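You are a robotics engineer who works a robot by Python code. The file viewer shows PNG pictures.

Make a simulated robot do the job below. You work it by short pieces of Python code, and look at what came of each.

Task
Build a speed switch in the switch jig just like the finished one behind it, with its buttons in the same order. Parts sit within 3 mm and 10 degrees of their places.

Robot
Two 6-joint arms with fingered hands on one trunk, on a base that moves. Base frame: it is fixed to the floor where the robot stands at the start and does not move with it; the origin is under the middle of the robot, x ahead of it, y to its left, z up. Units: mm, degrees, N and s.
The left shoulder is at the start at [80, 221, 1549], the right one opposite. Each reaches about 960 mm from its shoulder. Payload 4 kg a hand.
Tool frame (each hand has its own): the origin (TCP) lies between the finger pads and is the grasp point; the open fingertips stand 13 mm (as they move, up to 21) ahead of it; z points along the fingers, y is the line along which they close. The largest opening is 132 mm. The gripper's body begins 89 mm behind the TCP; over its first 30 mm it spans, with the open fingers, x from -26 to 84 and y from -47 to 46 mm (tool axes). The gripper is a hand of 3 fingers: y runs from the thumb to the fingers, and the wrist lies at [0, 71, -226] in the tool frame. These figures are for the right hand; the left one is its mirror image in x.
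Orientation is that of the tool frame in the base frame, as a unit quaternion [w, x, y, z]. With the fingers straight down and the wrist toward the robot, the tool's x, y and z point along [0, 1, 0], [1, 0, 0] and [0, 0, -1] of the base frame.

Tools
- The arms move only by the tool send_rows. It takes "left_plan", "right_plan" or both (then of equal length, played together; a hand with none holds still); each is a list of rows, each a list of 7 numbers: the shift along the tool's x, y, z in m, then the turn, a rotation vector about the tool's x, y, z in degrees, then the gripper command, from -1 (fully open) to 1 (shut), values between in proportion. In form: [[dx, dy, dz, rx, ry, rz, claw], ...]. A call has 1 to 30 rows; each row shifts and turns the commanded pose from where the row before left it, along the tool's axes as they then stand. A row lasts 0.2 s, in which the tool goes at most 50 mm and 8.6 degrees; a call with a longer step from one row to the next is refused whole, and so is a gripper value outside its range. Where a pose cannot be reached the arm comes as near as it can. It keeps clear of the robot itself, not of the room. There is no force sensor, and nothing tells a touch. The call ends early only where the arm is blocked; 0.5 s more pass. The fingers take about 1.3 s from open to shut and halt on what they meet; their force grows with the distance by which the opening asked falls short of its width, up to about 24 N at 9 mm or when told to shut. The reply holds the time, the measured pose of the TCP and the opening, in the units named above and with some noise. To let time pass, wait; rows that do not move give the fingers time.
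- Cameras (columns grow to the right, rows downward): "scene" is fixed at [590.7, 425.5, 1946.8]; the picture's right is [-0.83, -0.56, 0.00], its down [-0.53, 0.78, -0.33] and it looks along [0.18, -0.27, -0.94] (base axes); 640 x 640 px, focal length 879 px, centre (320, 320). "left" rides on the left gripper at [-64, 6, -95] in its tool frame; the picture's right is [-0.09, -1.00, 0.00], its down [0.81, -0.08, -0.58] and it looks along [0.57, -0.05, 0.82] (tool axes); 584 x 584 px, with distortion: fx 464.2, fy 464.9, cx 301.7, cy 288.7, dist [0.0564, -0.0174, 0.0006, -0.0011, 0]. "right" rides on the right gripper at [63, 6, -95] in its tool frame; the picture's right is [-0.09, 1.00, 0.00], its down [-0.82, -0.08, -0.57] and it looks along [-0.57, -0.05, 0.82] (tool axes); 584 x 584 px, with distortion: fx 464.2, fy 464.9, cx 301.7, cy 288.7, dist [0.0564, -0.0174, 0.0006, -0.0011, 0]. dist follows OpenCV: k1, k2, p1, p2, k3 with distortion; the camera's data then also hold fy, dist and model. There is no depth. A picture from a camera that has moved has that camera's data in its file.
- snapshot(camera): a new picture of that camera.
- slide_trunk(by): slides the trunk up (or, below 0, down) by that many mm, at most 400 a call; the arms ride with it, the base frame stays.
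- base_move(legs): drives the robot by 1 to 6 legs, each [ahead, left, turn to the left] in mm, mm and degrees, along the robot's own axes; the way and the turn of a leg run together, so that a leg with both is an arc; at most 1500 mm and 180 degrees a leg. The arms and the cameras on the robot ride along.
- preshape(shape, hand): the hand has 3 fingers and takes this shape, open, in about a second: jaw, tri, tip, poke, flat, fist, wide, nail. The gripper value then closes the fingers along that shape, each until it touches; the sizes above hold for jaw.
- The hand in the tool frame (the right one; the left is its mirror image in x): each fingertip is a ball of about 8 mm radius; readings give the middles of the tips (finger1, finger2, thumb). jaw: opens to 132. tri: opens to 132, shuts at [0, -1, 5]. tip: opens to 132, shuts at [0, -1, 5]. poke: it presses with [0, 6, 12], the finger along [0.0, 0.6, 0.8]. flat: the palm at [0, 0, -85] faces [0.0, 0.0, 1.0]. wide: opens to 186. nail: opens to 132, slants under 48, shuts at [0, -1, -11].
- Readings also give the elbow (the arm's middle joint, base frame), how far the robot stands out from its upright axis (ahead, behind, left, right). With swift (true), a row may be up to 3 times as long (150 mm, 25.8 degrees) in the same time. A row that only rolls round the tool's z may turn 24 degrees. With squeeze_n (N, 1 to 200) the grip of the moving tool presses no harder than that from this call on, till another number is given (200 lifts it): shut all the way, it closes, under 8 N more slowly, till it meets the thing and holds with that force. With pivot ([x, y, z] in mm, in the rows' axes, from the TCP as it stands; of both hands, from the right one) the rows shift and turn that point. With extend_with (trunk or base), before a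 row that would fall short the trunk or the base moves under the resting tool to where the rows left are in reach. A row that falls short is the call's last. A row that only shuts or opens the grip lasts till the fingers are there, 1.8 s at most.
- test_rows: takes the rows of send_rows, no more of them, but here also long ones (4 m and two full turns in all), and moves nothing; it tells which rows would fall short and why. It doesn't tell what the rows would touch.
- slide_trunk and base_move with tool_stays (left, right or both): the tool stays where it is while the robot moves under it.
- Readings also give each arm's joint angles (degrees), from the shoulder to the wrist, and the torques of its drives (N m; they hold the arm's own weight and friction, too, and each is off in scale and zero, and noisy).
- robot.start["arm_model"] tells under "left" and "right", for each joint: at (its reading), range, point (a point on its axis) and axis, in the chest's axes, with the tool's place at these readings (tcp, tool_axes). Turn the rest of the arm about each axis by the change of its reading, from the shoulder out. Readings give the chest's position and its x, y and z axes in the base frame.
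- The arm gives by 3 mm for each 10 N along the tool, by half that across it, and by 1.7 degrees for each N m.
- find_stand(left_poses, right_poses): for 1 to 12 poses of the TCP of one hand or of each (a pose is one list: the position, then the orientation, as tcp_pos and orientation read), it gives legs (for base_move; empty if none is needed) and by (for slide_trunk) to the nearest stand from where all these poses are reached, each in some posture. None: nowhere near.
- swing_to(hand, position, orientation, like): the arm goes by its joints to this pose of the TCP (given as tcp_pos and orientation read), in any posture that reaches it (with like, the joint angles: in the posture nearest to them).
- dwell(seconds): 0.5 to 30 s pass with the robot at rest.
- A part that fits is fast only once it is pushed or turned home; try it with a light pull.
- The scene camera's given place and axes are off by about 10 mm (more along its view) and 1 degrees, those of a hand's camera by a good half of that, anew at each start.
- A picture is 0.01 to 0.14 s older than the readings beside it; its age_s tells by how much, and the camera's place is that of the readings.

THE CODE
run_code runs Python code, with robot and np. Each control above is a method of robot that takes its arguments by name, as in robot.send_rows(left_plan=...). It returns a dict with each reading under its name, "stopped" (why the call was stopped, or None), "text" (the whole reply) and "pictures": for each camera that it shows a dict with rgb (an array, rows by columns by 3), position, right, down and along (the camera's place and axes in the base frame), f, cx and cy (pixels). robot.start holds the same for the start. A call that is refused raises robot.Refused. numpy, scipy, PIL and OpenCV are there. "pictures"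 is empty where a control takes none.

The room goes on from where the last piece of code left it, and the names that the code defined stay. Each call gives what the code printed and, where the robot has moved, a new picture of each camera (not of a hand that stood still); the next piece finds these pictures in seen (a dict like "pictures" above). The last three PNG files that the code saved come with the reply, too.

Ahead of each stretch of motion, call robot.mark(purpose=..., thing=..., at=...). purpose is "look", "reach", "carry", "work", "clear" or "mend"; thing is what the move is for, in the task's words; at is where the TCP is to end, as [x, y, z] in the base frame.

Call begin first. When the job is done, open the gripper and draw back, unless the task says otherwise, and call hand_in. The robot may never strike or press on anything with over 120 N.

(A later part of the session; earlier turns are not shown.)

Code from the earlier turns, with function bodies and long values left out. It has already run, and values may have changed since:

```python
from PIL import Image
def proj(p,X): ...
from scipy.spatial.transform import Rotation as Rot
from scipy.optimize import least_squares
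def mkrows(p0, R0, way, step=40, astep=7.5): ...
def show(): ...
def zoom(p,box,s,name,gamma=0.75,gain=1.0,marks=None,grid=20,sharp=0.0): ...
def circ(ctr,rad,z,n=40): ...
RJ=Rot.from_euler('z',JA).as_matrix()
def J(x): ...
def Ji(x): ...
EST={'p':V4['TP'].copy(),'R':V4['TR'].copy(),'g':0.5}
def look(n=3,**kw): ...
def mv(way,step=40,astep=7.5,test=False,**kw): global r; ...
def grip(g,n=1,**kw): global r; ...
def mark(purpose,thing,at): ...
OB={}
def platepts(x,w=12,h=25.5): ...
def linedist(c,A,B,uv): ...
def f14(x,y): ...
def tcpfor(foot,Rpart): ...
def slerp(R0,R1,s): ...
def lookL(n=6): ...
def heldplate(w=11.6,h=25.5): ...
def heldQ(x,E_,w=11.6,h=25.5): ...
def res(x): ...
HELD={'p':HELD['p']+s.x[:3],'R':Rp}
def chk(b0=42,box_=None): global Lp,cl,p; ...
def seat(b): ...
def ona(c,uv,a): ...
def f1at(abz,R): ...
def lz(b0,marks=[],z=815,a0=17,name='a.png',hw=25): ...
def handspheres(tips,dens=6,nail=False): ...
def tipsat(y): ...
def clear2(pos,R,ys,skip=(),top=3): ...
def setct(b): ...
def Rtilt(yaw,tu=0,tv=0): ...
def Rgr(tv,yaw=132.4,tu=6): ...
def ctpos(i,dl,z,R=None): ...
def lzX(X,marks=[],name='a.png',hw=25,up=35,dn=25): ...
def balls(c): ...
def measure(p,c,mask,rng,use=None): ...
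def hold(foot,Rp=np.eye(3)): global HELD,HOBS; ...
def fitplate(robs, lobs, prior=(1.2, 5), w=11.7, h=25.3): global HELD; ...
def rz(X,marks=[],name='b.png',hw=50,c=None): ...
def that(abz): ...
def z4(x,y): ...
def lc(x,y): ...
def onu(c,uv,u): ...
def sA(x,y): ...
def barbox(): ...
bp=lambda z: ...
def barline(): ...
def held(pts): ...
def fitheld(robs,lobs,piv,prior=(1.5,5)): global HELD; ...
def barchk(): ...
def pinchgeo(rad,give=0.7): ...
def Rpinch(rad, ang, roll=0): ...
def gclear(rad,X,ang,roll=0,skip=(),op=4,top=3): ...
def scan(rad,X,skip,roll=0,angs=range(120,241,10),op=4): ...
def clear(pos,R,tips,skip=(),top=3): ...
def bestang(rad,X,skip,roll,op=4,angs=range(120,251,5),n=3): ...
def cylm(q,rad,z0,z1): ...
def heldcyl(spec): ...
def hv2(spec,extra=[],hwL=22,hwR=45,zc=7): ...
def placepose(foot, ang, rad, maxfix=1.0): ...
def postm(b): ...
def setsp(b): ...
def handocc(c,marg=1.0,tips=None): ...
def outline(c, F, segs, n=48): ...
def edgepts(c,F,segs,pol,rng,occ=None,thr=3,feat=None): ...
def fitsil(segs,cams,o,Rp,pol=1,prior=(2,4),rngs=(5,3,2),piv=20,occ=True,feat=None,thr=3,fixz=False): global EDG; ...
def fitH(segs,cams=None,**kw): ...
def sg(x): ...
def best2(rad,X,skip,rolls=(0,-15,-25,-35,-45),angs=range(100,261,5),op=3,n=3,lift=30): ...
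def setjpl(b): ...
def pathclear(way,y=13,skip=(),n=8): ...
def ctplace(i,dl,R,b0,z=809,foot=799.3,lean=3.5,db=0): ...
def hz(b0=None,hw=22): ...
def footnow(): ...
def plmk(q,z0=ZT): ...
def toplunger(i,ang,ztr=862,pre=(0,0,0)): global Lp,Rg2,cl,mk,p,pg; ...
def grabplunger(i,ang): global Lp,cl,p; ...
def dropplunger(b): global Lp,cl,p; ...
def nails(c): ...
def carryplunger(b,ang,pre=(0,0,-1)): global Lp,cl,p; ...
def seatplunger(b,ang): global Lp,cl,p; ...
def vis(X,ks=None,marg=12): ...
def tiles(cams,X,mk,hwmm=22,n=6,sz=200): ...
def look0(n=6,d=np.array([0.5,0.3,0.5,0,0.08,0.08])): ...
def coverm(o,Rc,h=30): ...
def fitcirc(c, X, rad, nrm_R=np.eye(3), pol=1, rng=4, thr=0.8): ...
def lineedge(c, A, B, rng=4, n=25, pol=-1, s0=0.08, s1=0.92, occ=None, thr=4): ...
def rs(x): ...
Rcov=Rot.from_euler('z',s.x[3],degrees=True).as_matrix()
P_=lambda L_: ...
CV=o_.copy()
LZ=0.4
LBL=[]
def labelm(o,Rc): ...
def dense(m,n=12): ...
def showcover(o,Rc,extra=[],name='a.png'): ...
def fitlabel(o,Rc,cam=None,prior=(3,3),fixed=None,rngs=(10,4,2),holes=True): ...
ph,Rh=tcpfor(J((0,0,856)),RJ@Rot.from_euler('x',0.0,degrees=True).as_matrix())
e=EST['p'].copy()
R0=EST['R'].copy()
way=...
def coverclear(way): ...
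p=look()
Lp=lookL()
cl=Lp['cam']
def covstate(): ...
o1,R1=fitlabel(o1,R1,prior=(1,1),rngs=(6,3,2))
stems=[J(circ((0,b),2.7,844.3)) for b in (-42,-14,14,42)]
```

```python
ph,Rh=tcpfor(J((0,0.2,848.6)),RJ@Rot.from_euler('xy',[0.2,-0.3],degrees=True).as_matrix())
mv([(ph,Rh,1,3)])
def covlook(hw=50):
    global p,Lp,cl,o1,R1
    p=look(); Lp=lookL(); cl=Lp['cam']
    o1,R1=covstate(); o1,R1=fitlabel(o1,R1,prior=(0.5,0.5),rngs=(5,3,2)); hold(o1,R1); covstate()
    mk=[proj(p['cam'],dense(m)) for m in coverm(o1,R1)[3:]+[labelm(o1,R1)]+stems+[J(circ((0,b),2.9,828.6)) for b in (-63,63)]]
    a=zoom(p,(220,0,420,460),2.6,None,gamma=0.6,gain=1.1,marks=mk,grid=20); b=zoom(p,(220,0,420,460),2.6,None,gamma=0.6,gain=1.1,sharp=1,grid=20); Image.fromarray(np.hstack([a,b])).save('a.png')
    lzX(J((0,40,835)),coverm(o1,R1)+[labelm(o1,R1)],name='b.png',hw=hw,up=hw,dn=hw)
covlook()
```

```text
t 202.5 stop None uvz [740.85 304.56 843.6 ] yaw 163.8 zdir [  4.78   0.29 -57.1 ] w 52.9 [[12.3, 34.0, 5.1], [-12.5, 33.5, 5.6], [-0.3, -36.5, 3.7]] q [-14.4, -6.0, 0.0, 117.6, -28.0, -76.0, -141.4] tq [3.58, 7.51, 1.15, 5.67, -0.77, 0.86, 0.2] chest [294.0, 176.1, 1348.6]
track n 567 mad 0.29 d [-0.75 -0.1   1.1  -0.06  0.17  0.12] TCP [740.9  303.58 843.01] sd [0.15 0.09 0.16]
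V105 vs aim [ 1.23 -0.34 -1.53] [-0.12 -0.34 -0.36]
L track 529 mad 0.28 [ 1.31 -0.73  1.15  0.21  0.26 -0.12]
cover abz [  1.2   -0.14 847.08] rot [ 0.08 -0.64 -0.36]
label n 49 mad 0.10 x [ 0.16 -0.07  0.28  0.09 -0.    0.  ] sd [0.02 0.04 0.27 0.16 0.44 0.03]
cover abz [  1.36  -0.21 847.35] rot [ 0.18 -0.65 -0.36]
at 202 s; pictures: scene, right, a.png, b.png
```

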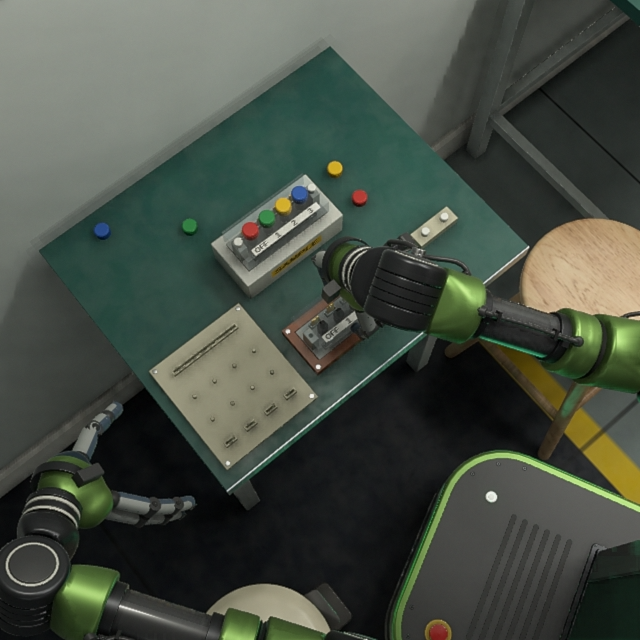

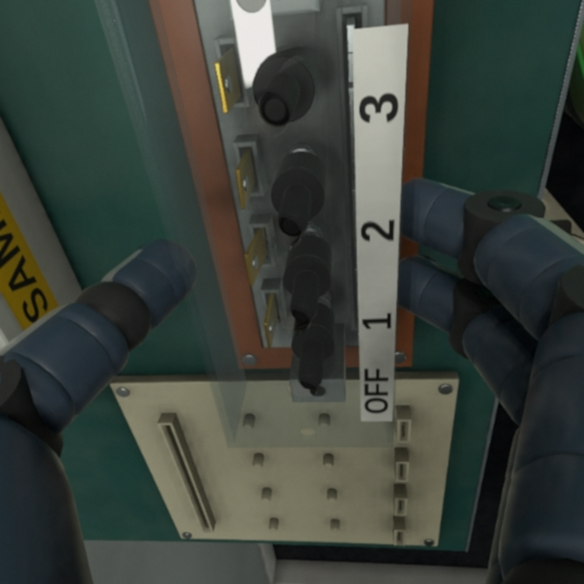

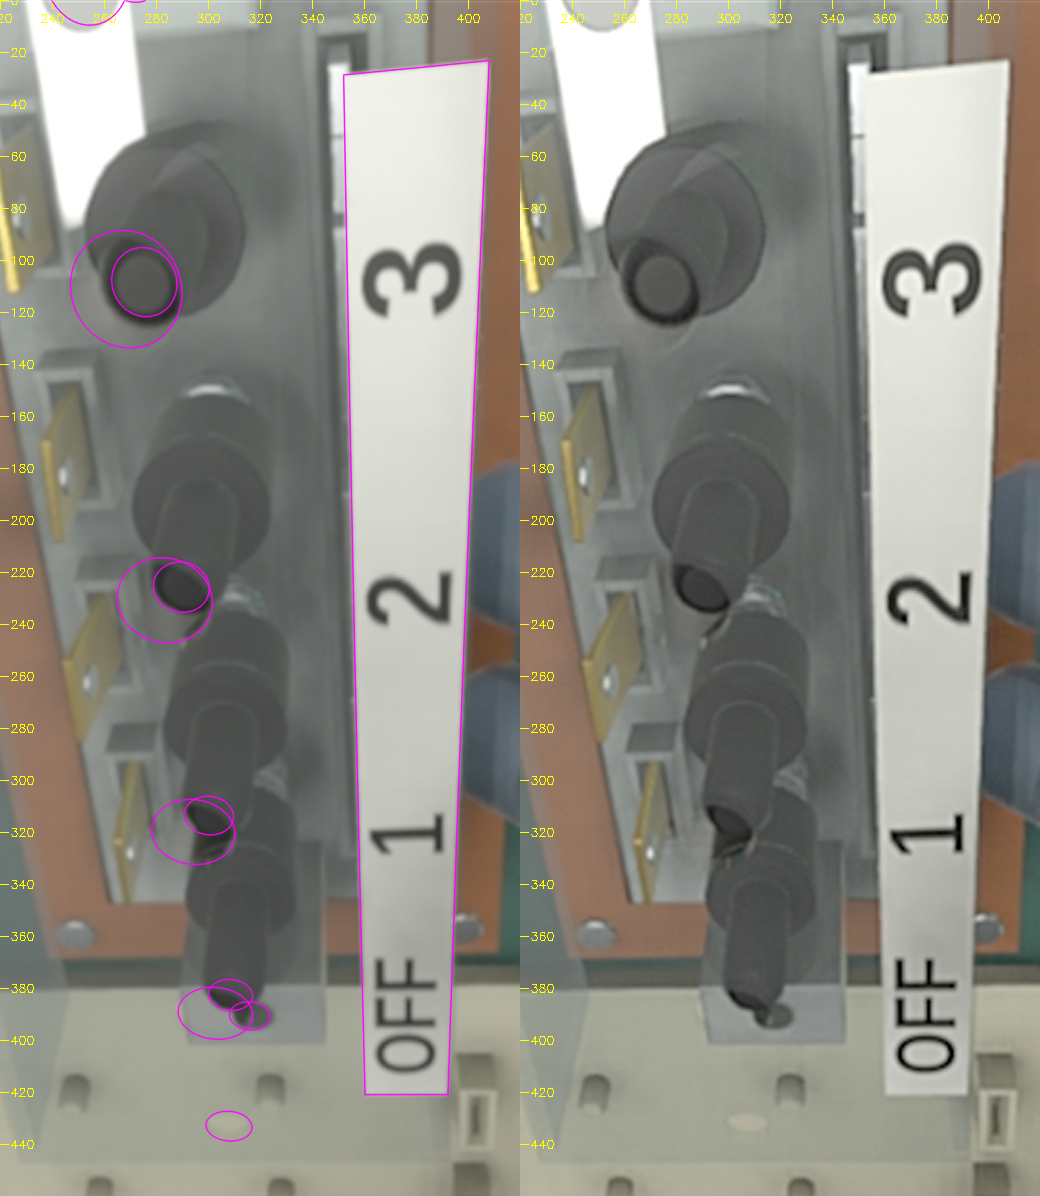

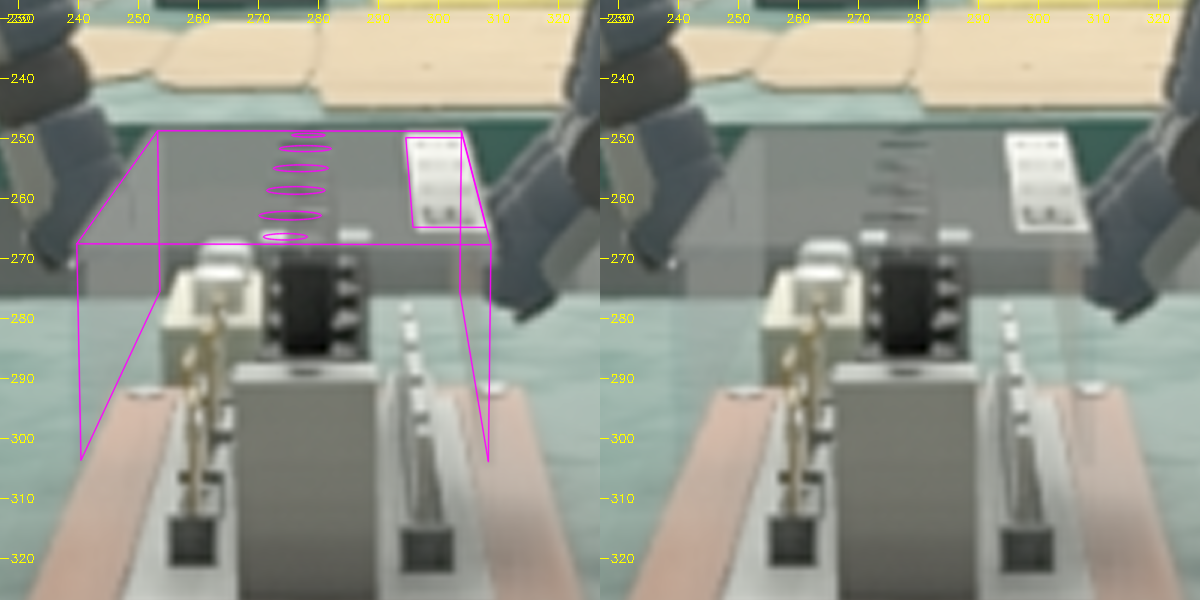

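```python
import inspect
covlook()
print(EST, HELD)
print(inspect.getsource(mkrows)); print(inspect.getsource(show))
print(type(stems), len(stems))
```

```text
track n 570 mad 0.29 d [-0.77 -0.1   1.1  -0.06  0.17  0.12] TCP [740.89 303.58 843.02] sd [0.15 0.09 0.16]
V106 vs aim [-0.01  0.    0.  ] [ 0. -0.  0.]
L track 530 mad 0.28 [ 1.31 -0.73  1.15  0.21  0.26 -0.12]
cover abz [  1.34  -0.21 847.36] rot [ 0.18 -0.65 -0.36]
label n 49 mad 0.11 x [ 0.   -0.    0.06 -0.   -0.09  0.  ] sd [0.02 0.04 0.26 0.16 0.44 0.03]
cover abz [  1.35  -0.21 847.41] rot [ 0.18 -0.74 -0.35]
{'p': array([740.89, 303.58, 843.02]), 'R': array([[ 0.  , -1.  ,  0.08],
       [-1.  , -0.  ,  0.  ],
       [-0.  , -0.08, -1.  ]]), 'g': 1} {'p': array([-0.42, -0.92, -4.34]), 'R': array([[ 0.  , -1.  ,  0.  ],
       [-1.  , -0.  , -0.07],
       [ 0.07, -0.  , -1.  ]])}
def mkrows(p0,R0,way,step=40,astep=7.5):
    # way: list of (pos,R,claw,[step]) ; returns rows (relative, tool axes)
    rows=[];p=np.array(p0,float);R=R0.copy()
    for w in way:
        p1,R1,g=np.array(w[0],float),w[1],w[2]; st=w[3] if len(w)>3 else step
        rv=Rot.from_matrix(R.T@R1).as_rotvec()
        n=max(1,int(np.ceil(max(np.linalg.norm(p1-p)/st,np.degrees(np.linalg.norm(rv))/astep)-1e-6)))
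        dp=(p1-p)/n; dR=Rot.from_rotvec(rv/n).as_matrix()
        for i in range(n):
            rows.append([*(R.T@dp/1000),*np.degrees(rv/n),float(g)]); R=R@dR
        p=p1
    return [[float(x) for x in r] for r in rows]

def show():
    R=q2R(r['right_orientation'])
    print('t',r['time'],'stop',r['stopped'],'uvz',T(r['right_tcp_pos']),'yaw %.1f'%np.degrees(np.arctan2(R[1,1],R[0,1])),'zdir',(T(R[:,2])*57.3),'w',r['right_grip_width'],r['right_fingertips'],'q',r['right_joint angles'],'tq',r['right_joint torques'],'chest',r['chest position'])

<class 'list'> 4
at 202 s; pictures: a.png, b.png
```

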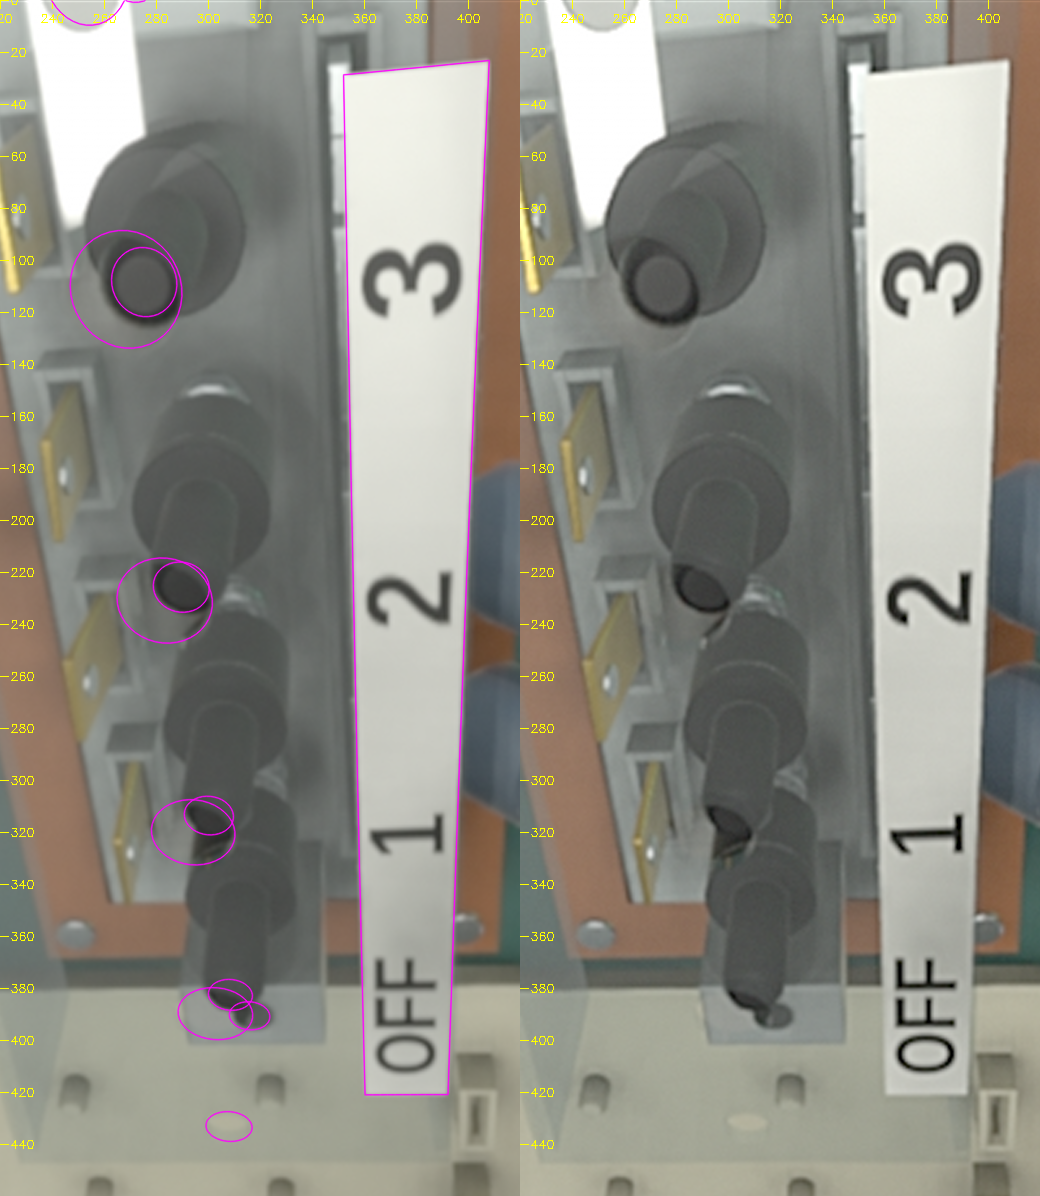

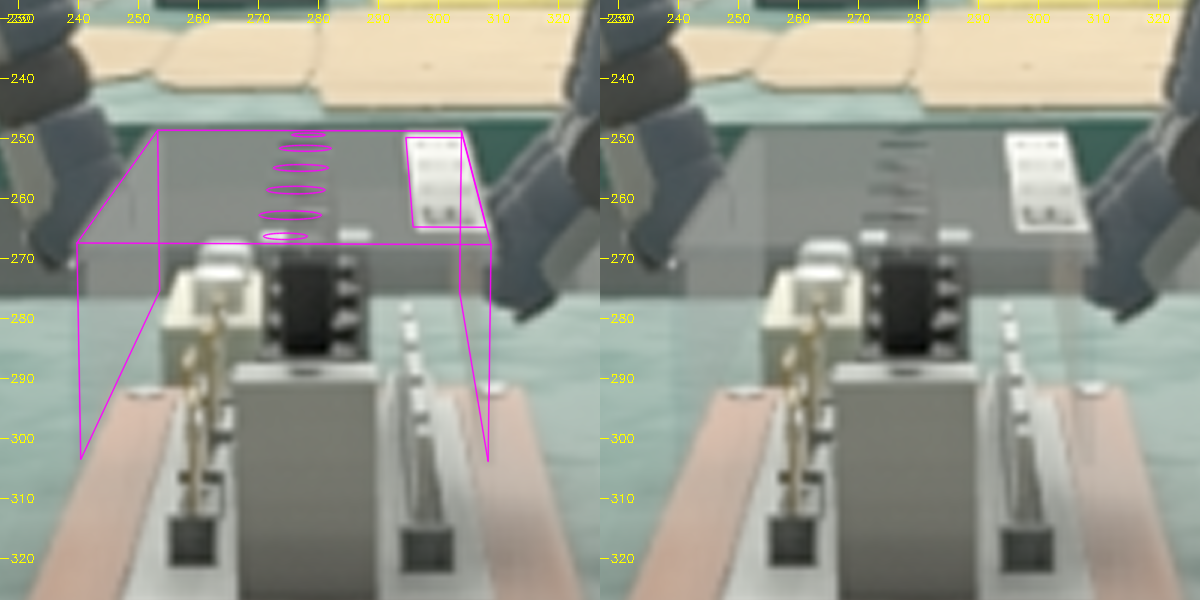

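```python
P1,R1_=tcpfor(J((-0.1,0.2,847.0)),RJ@Rot.from_euler('xyz',[0.1,-0.4,0],degrees=True).as_matrix())
P2,R2_=tcpfor(J((-0.1,0.2,843.5)),RJ@Rot.from_euler('xyz',[0.1,-0.4,0],degrees=True).as_matrix())
Pe,_=tcpfor(J((0,0,830.6)),RJ)
mark('carry','clear cover',Pe)
mv([(P1,R1_,1,1.0),(P2,R2_,1,1.2)],squeeze_n=10)
covlook()
```

```text
t 203.8 stop None uvz [739.66 302.23 839.6 ] yaw 164.2 zdir [  4.32   0.65 -57.13] w 52.9 [[12.3, 34.0, 5.1], [-12.5, 33.5, 5.6], [-0.3, -36.5, 3.7]] q [-13.9, -6.4, 0.0, 117.8, -27.0, -75.6, -142.0] tq [2.69, 6.89, 1.67, 5.13, -0.74, 0.8, 0.27] chest [294.0, 176.1, 1348.6]
track n 563 mad 0.32 d [-0.08 -0.25  0.58 -0.07  0.11  0.12] TCP [739.63 302.07 840.53] sd [0.14 0.09 0.16]
V107 vs aim [ 0.21 -1.9   1.43] [0.38 0.12 0.13]
L track 524 mad 0.25 [ 1.43 -0.72  1.15  0.22  0.27 -0.13]
cover abz [  0.11  -1.73 844.93] rot [ 0.48 -0.28  0.13]
label n 51 mad 0.11 x [-0.02  0.02 -0.01  0.02 -0.11  0.01] sd [0.02 0.04 0.26 0.15 0.44 0.03]
cover abz [  0.09  -1.71 844.92] rot [ 0.5  -0.39  0.14]
at 204 s; pictures: scene, a.png, b.png
```

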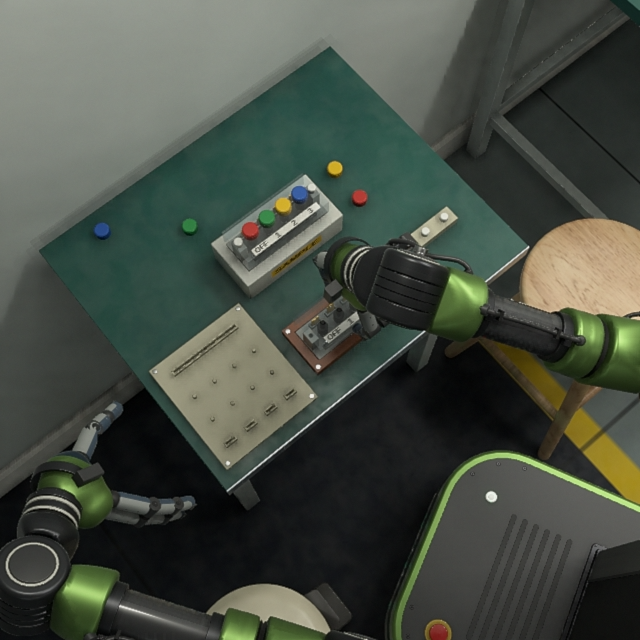

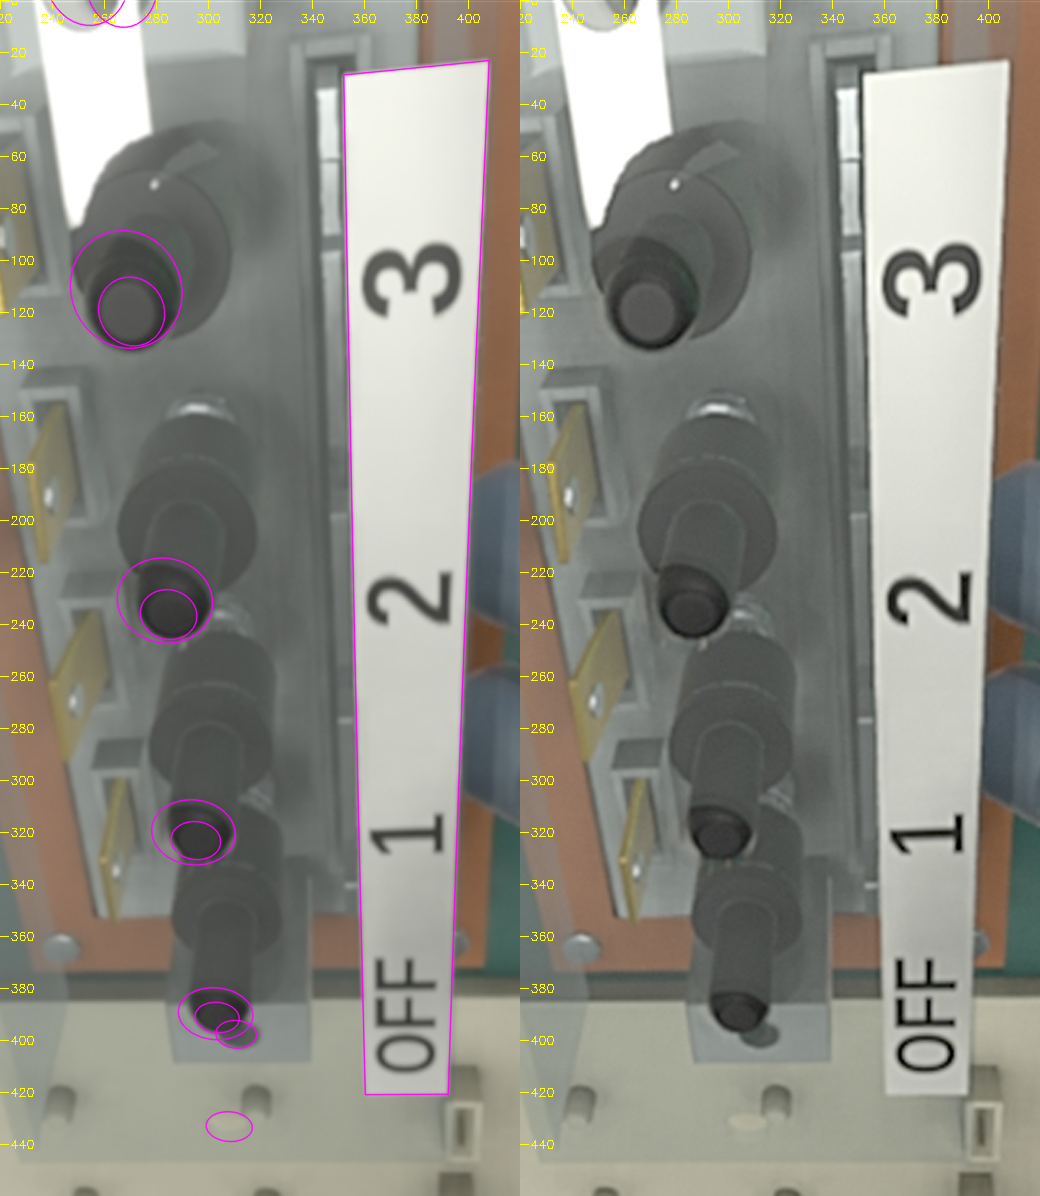

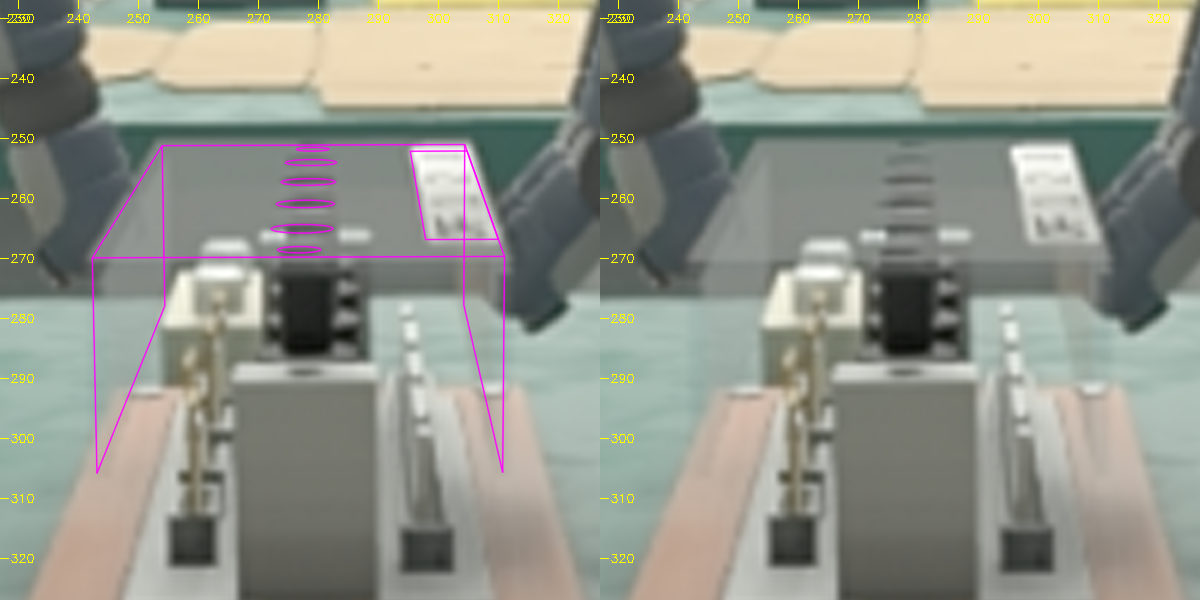

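```python
Rc=RJ@Rot.from_euler('xyz',[0.1,-0.3,0],degrees=True).as_matrix()
P1,R1_=tcpfor(J((0,0.0,844.6)),Rc)
P2,R2_=tcpfor(J((0,0.1,837.0)),Rc)
mv([(P1,R1_,1,1.0),(P2,R2_,1,2.0)],squeeze_n=10)
covlook()
```

```text
t 205.5 stop None uvz [737.59 306.42 832.4 ] yaw 164.2 zdir [  4.08   0.12 -57.15] w 52.9 [[12.3, 34.0, 5.1], [-12.5, 33.5, 5.6], [-0.3, -36.5, 3.7]] q [-14.4, -6.3, 0.0, 116.4, -27.4, -75.1, -141.3] tq [1.98, 8.56, 1.14, 5.47, -0.76, 0.77, 0.34] chest [294.0, 176.1, 1348.6]
track n 562 mad 0.34 d [ 1.06 -0.86  0.51 -0.05  0.12  0.17] TCP [738.67 304.19 832.99] sd [0.13 0.09 0.14]
V108 vs aim [-0.85  0.33  0.37] [-0.07  0.16  0.16]
L track 507 mad 0.25 [ 1.4  -0.59  1.12  0.2   0.28 -0.14]
cover abz [ -0.84   0.44 837.37] rot [ 0.03 -0.14  0.16]
label n 52 mad 0.09 x [ 0.03 -0.04  0.22 -0.14  0.03  0.03] sd [0.02 0.04 0.26 0.15 0.43 0.03]
cover abz [ -0.81   0.4  837.58] rot [-0.1  -0.11  0.19]
at 206 s; pictures: scene, right, a.png, b.png
```

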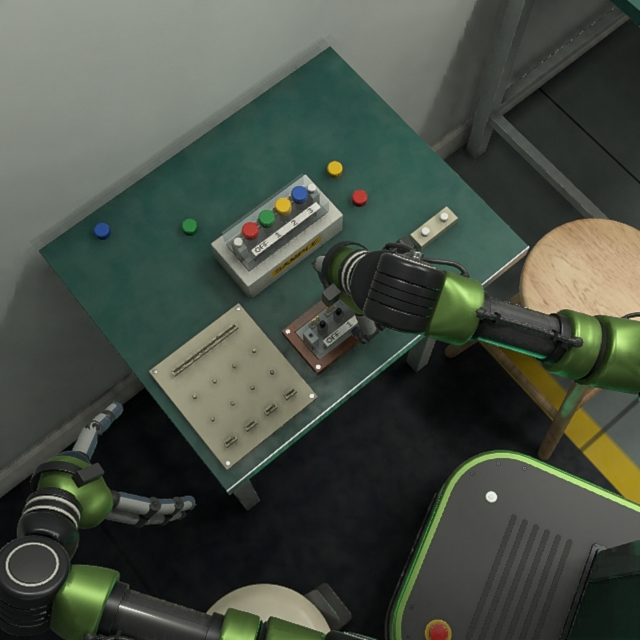

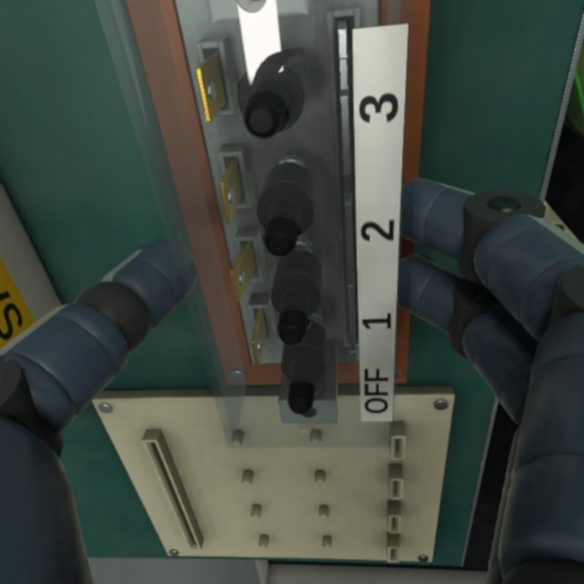

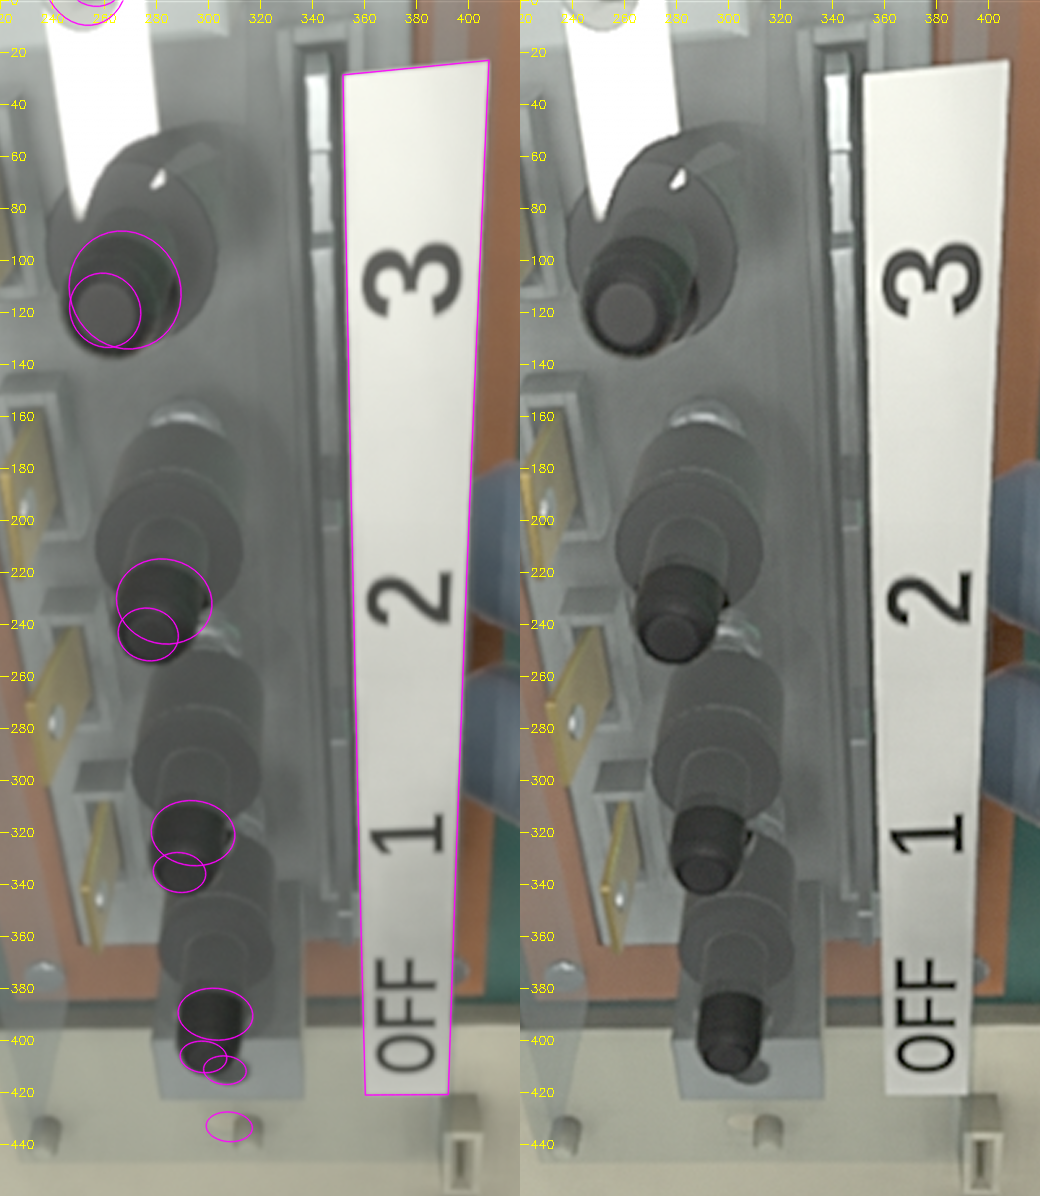

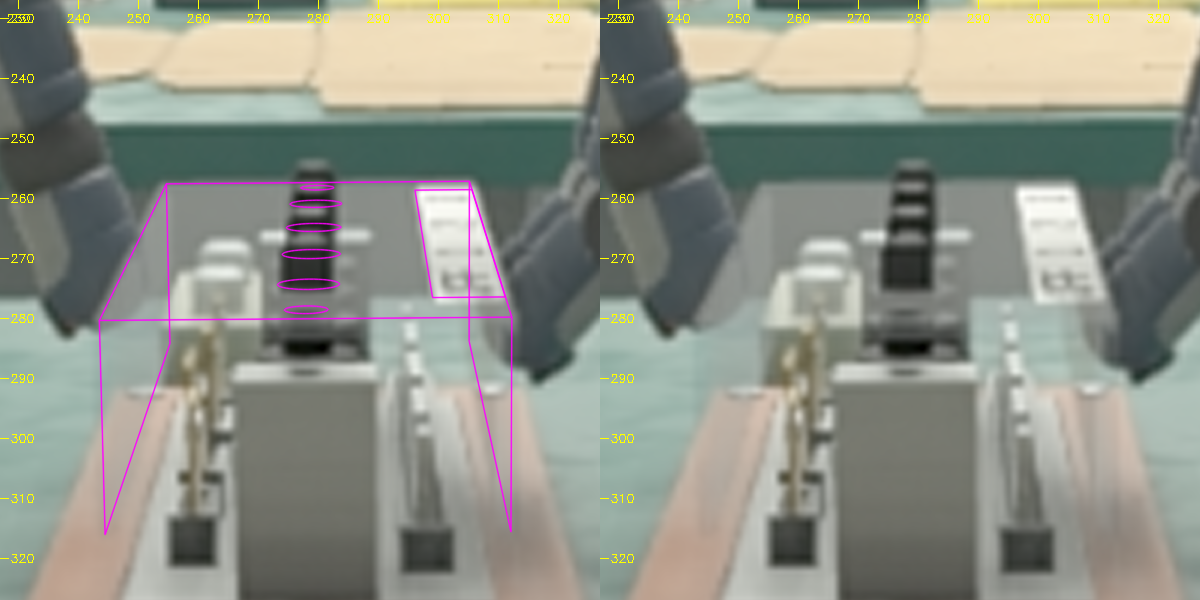

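```python
Rc=RJ@Rot.from_euler('xyz',[0.0,-0.1,0],degrees=True).as_matrix()
P1,R1_=tcpfor(J((0,0.1,835.5)),Rc)
P2,R2_=tcpfor(J((0,0.1,830.5)),Rc)
mv([(P1,R1_,1,2.0),(P2,R2_,1,1.7)],squeeze_n=10)
covlook()
```

```text
t 206.8 stop None uvz [740.54 304.58 825.9 ] yaw 164.2 zdir [  4.14   0.21 -57.15] w 52.9 [[12.3, 34.0, 5.1], [-12.5, 33.5, 5.6], [-0.3, -36.5, 3.7]] q [-14.3, -6.3, 0.0, 115.3, -27.5, -74.1, -140.8] tq [2.89, 5.85, 1.3, 5.04, -0.57, 0.83, 0.25] chest [294.0, 176.1, 1348.6]
track n 556 mad 0.34 d [ 0.13 -0.56  0.79 -0.15  0.09  0.11] TCP [739.8  304.83 826.36] sd [0.12 0.08 0.14]
V109 vs aim [0.32 0.93 0.46] [-0.08  0.09  0.18]
L track 478 mad 0.26 [ 1.43 -0.67  1.07  0.19  0.28 -0.13]
cover abz [  0.34   1.03 830.96] rot [-0.08 -0.01  0.18]
label n 52 mad 0.08 x [-0.03  0.02 -0.19  0.38 -0.12 -0.05] sd [0.02 0.04 0.27 0.17 0.45 0.03]
cover abz [  0.31   1.05 830.76] rot [ 0.3  -0.14  0.13]
at 207 s; pictures: scene, right, a.png, b.png
```

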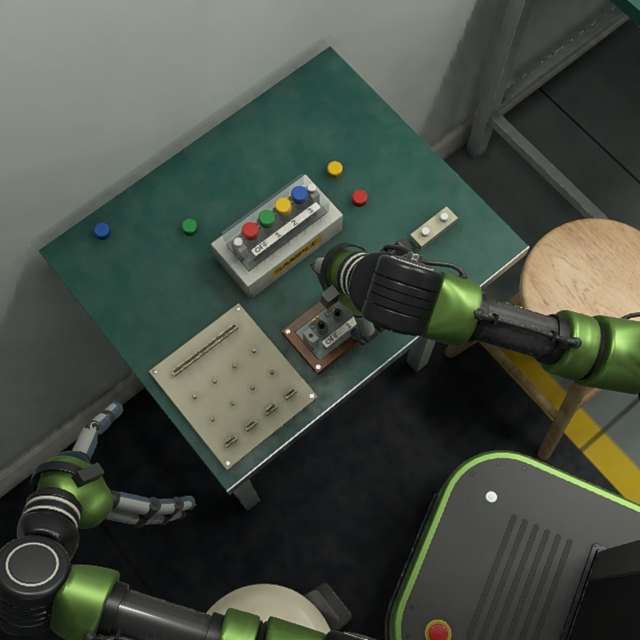

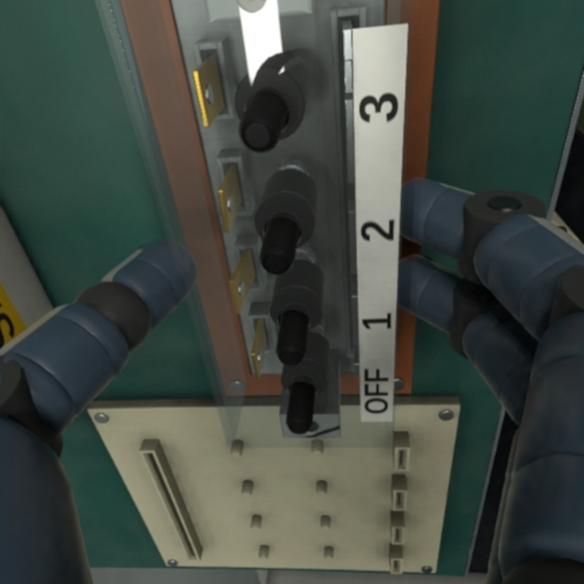

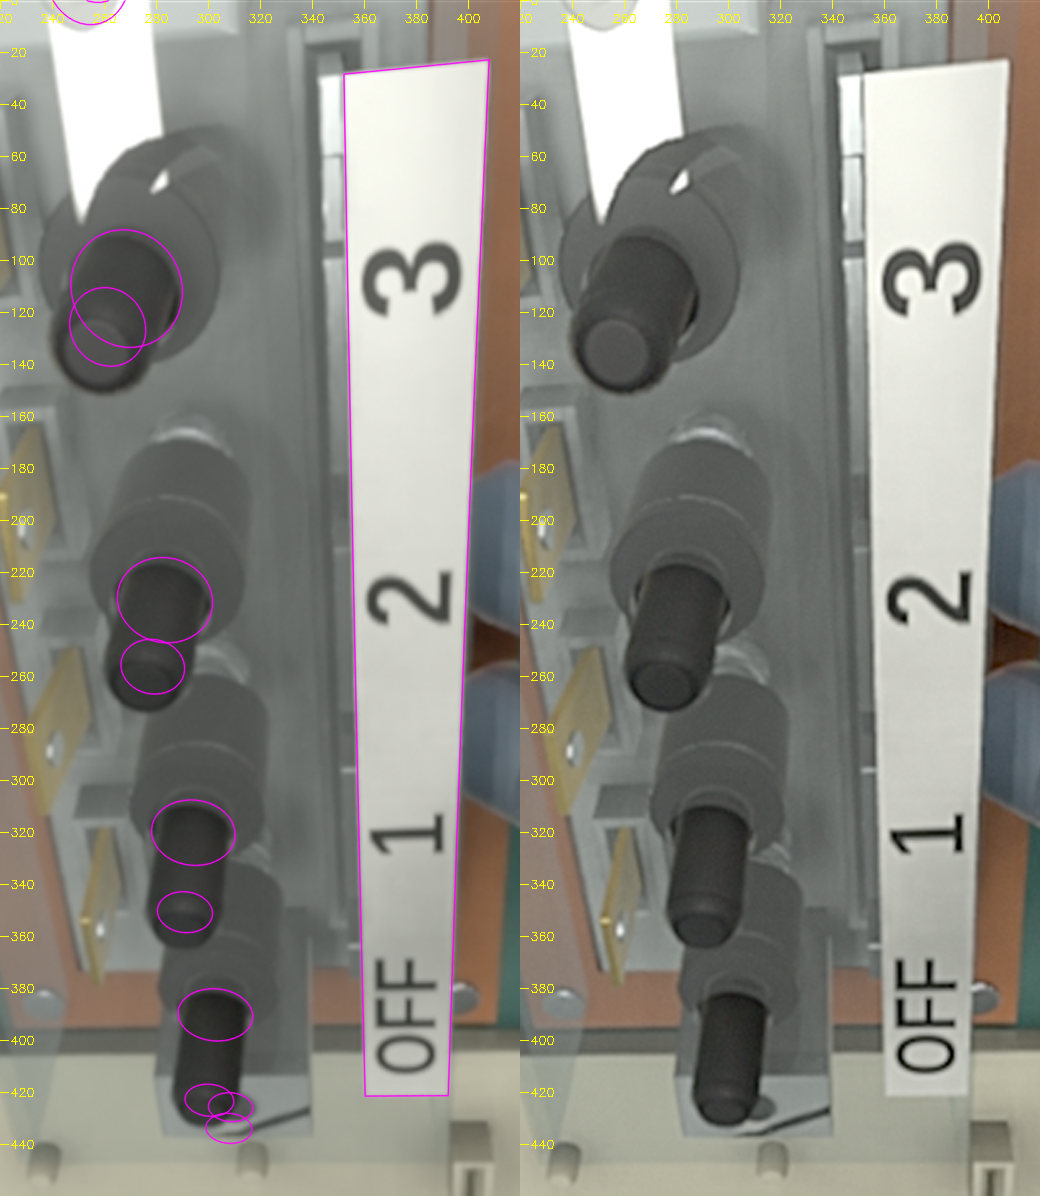

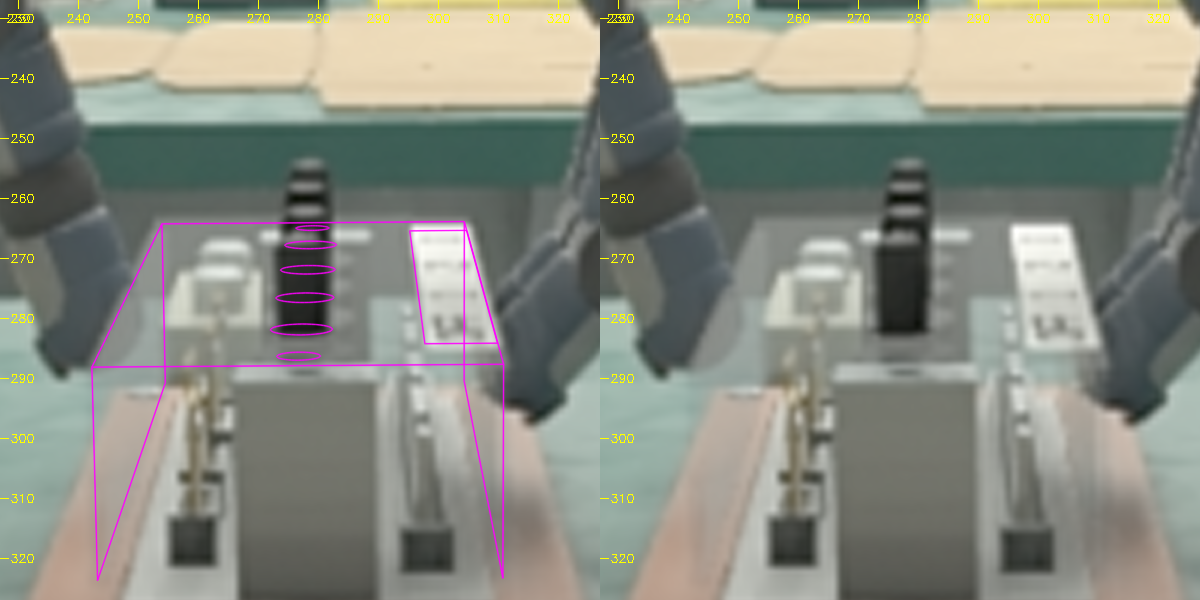

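```python
mk=[proj(p['cam'],dense(m)) for m in coverm(o1,R1)[3:]+[J(circ((0,b),2.9,828.6)) for b in (-63,63)]]
a=zoom(p,(215,0,295,40),7,None,gamma=0.8,gain=1.0,marks=mk,grid=10); b=zoom(p,(215,0,295,40),7,None,gamma=0.8,gain=1.0,sharp=1,grid=10)
c=zoom(p,(270,405,350,445),7,None,gamma=0.6,gain=1.1,marks=mk,grid=10); d=zoom(p,(270,405,350,445),7,None,gamma=0.6,gain=1.1,sharp=1,grid=10)
Image.fromarray(np.vstack([np.hstack([a,b]),np.hstack([c,d])])).save('a.png')
```

```text
at 207 s; pictures: a.png
```

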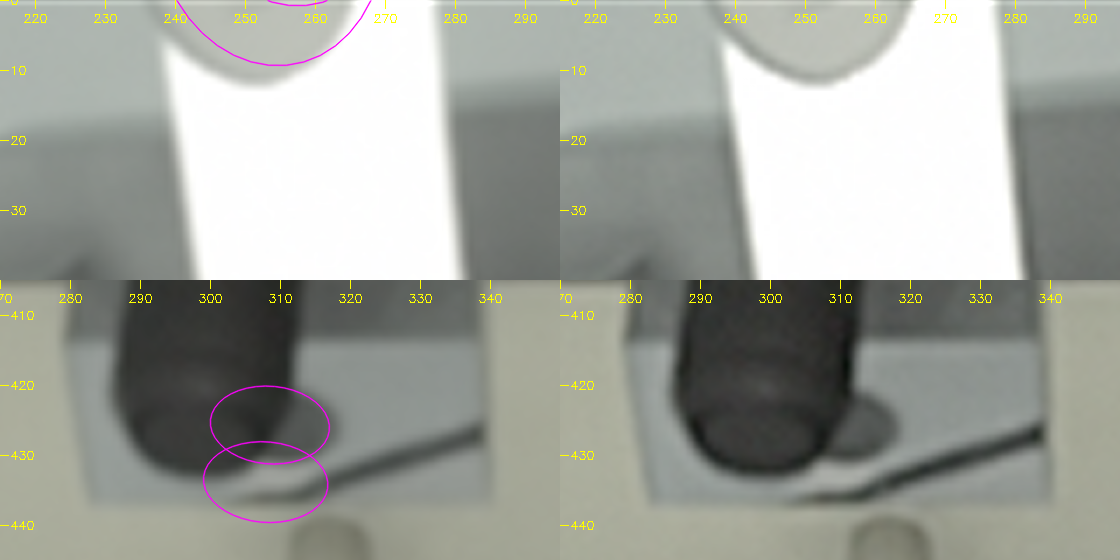

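```python
P2,R2_=tcpfor(J((0.0,0.2,830.6)),RJ@Rot.from_euler('xyz',[0.1,-0.1,0.15],degrees=True).as_matrix())
print(P2-EST['p'])
mv([(P2,R2_,1,1.0)],squeeze_n=10)
covlook()
mk=[proj(p['cam'],dense(m)) for m in coverm(o1,R1)[3:]+[J(circ((0,b),2.9,828.6)) for b in (-63,63)]]
a=zoom(p,(215,0,295,40),7,None,gamma=0.8,gain=1.0,marks=mk,grid=10); b=zoom(p,(215,0,295,40),7,None,gamma=0.8,gain=1.0,sharp=1,grid=10)
c=zoom(p,(270,405,350,445),7,None,gamma=0.6,gain=1.1,marks=mk,grid=10); d=zoom(p,(270,405,350,445),7,None,gamma=0.6,gain=1.1,sharp=1,grid=10)
Image.fromarray(np.vstack([np.hstack([a,b]),np.hstack([c,d])])).save('c.png')
```

```text
[-0.3  -0.87 -0.16]
t 207.2 stop None uvz [740.21 304.27 825.6 ] yaw 164.2 zdir [  4.21   0.3  -57.14] w 52.9 [[12.3, 34.0, 5.1], [-12.5, 33.5, 5.6], [-0.3, -36.5, 3.7]] q [-14.2, -6.5, 0.0, 115.3, -27.5, -73.9, -140.8] tq [3.76, 4.86, 1.76, 4.9, -0.6, 0.34, 0.19] chest [293.9, 176.2, 1348.7]
track n 546 mad 0.34 d [ 0.37 -0.68  1.66 -0.01  0.16  0.19] TCP [739.53 304.47 825.54] sd [0.12 0.08 0.15]
V110 vs aim [ 0.03  0.51 -0.66] [ 0.27 -0.11 -0.02]
L track 477 mad 0.24 [ 1.43 -0.77  1.1   0.2   0.27 -0.13]
cover abz [  0.02   0.69 829.94] rot [ 0.37 -0.21  0.13]
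label n 52 mad 0.12 x [0.17 0.07 0.29 0.34 0.09 0.02] sd [0.02 0.04 0.27 0.17 0.45 0.03]
cover abz [  0.19   0.75 830.23] rot [ 0.72 -0.13  0.15]
at 207 s; pictures: scene, a.png, b.png, c.png
```

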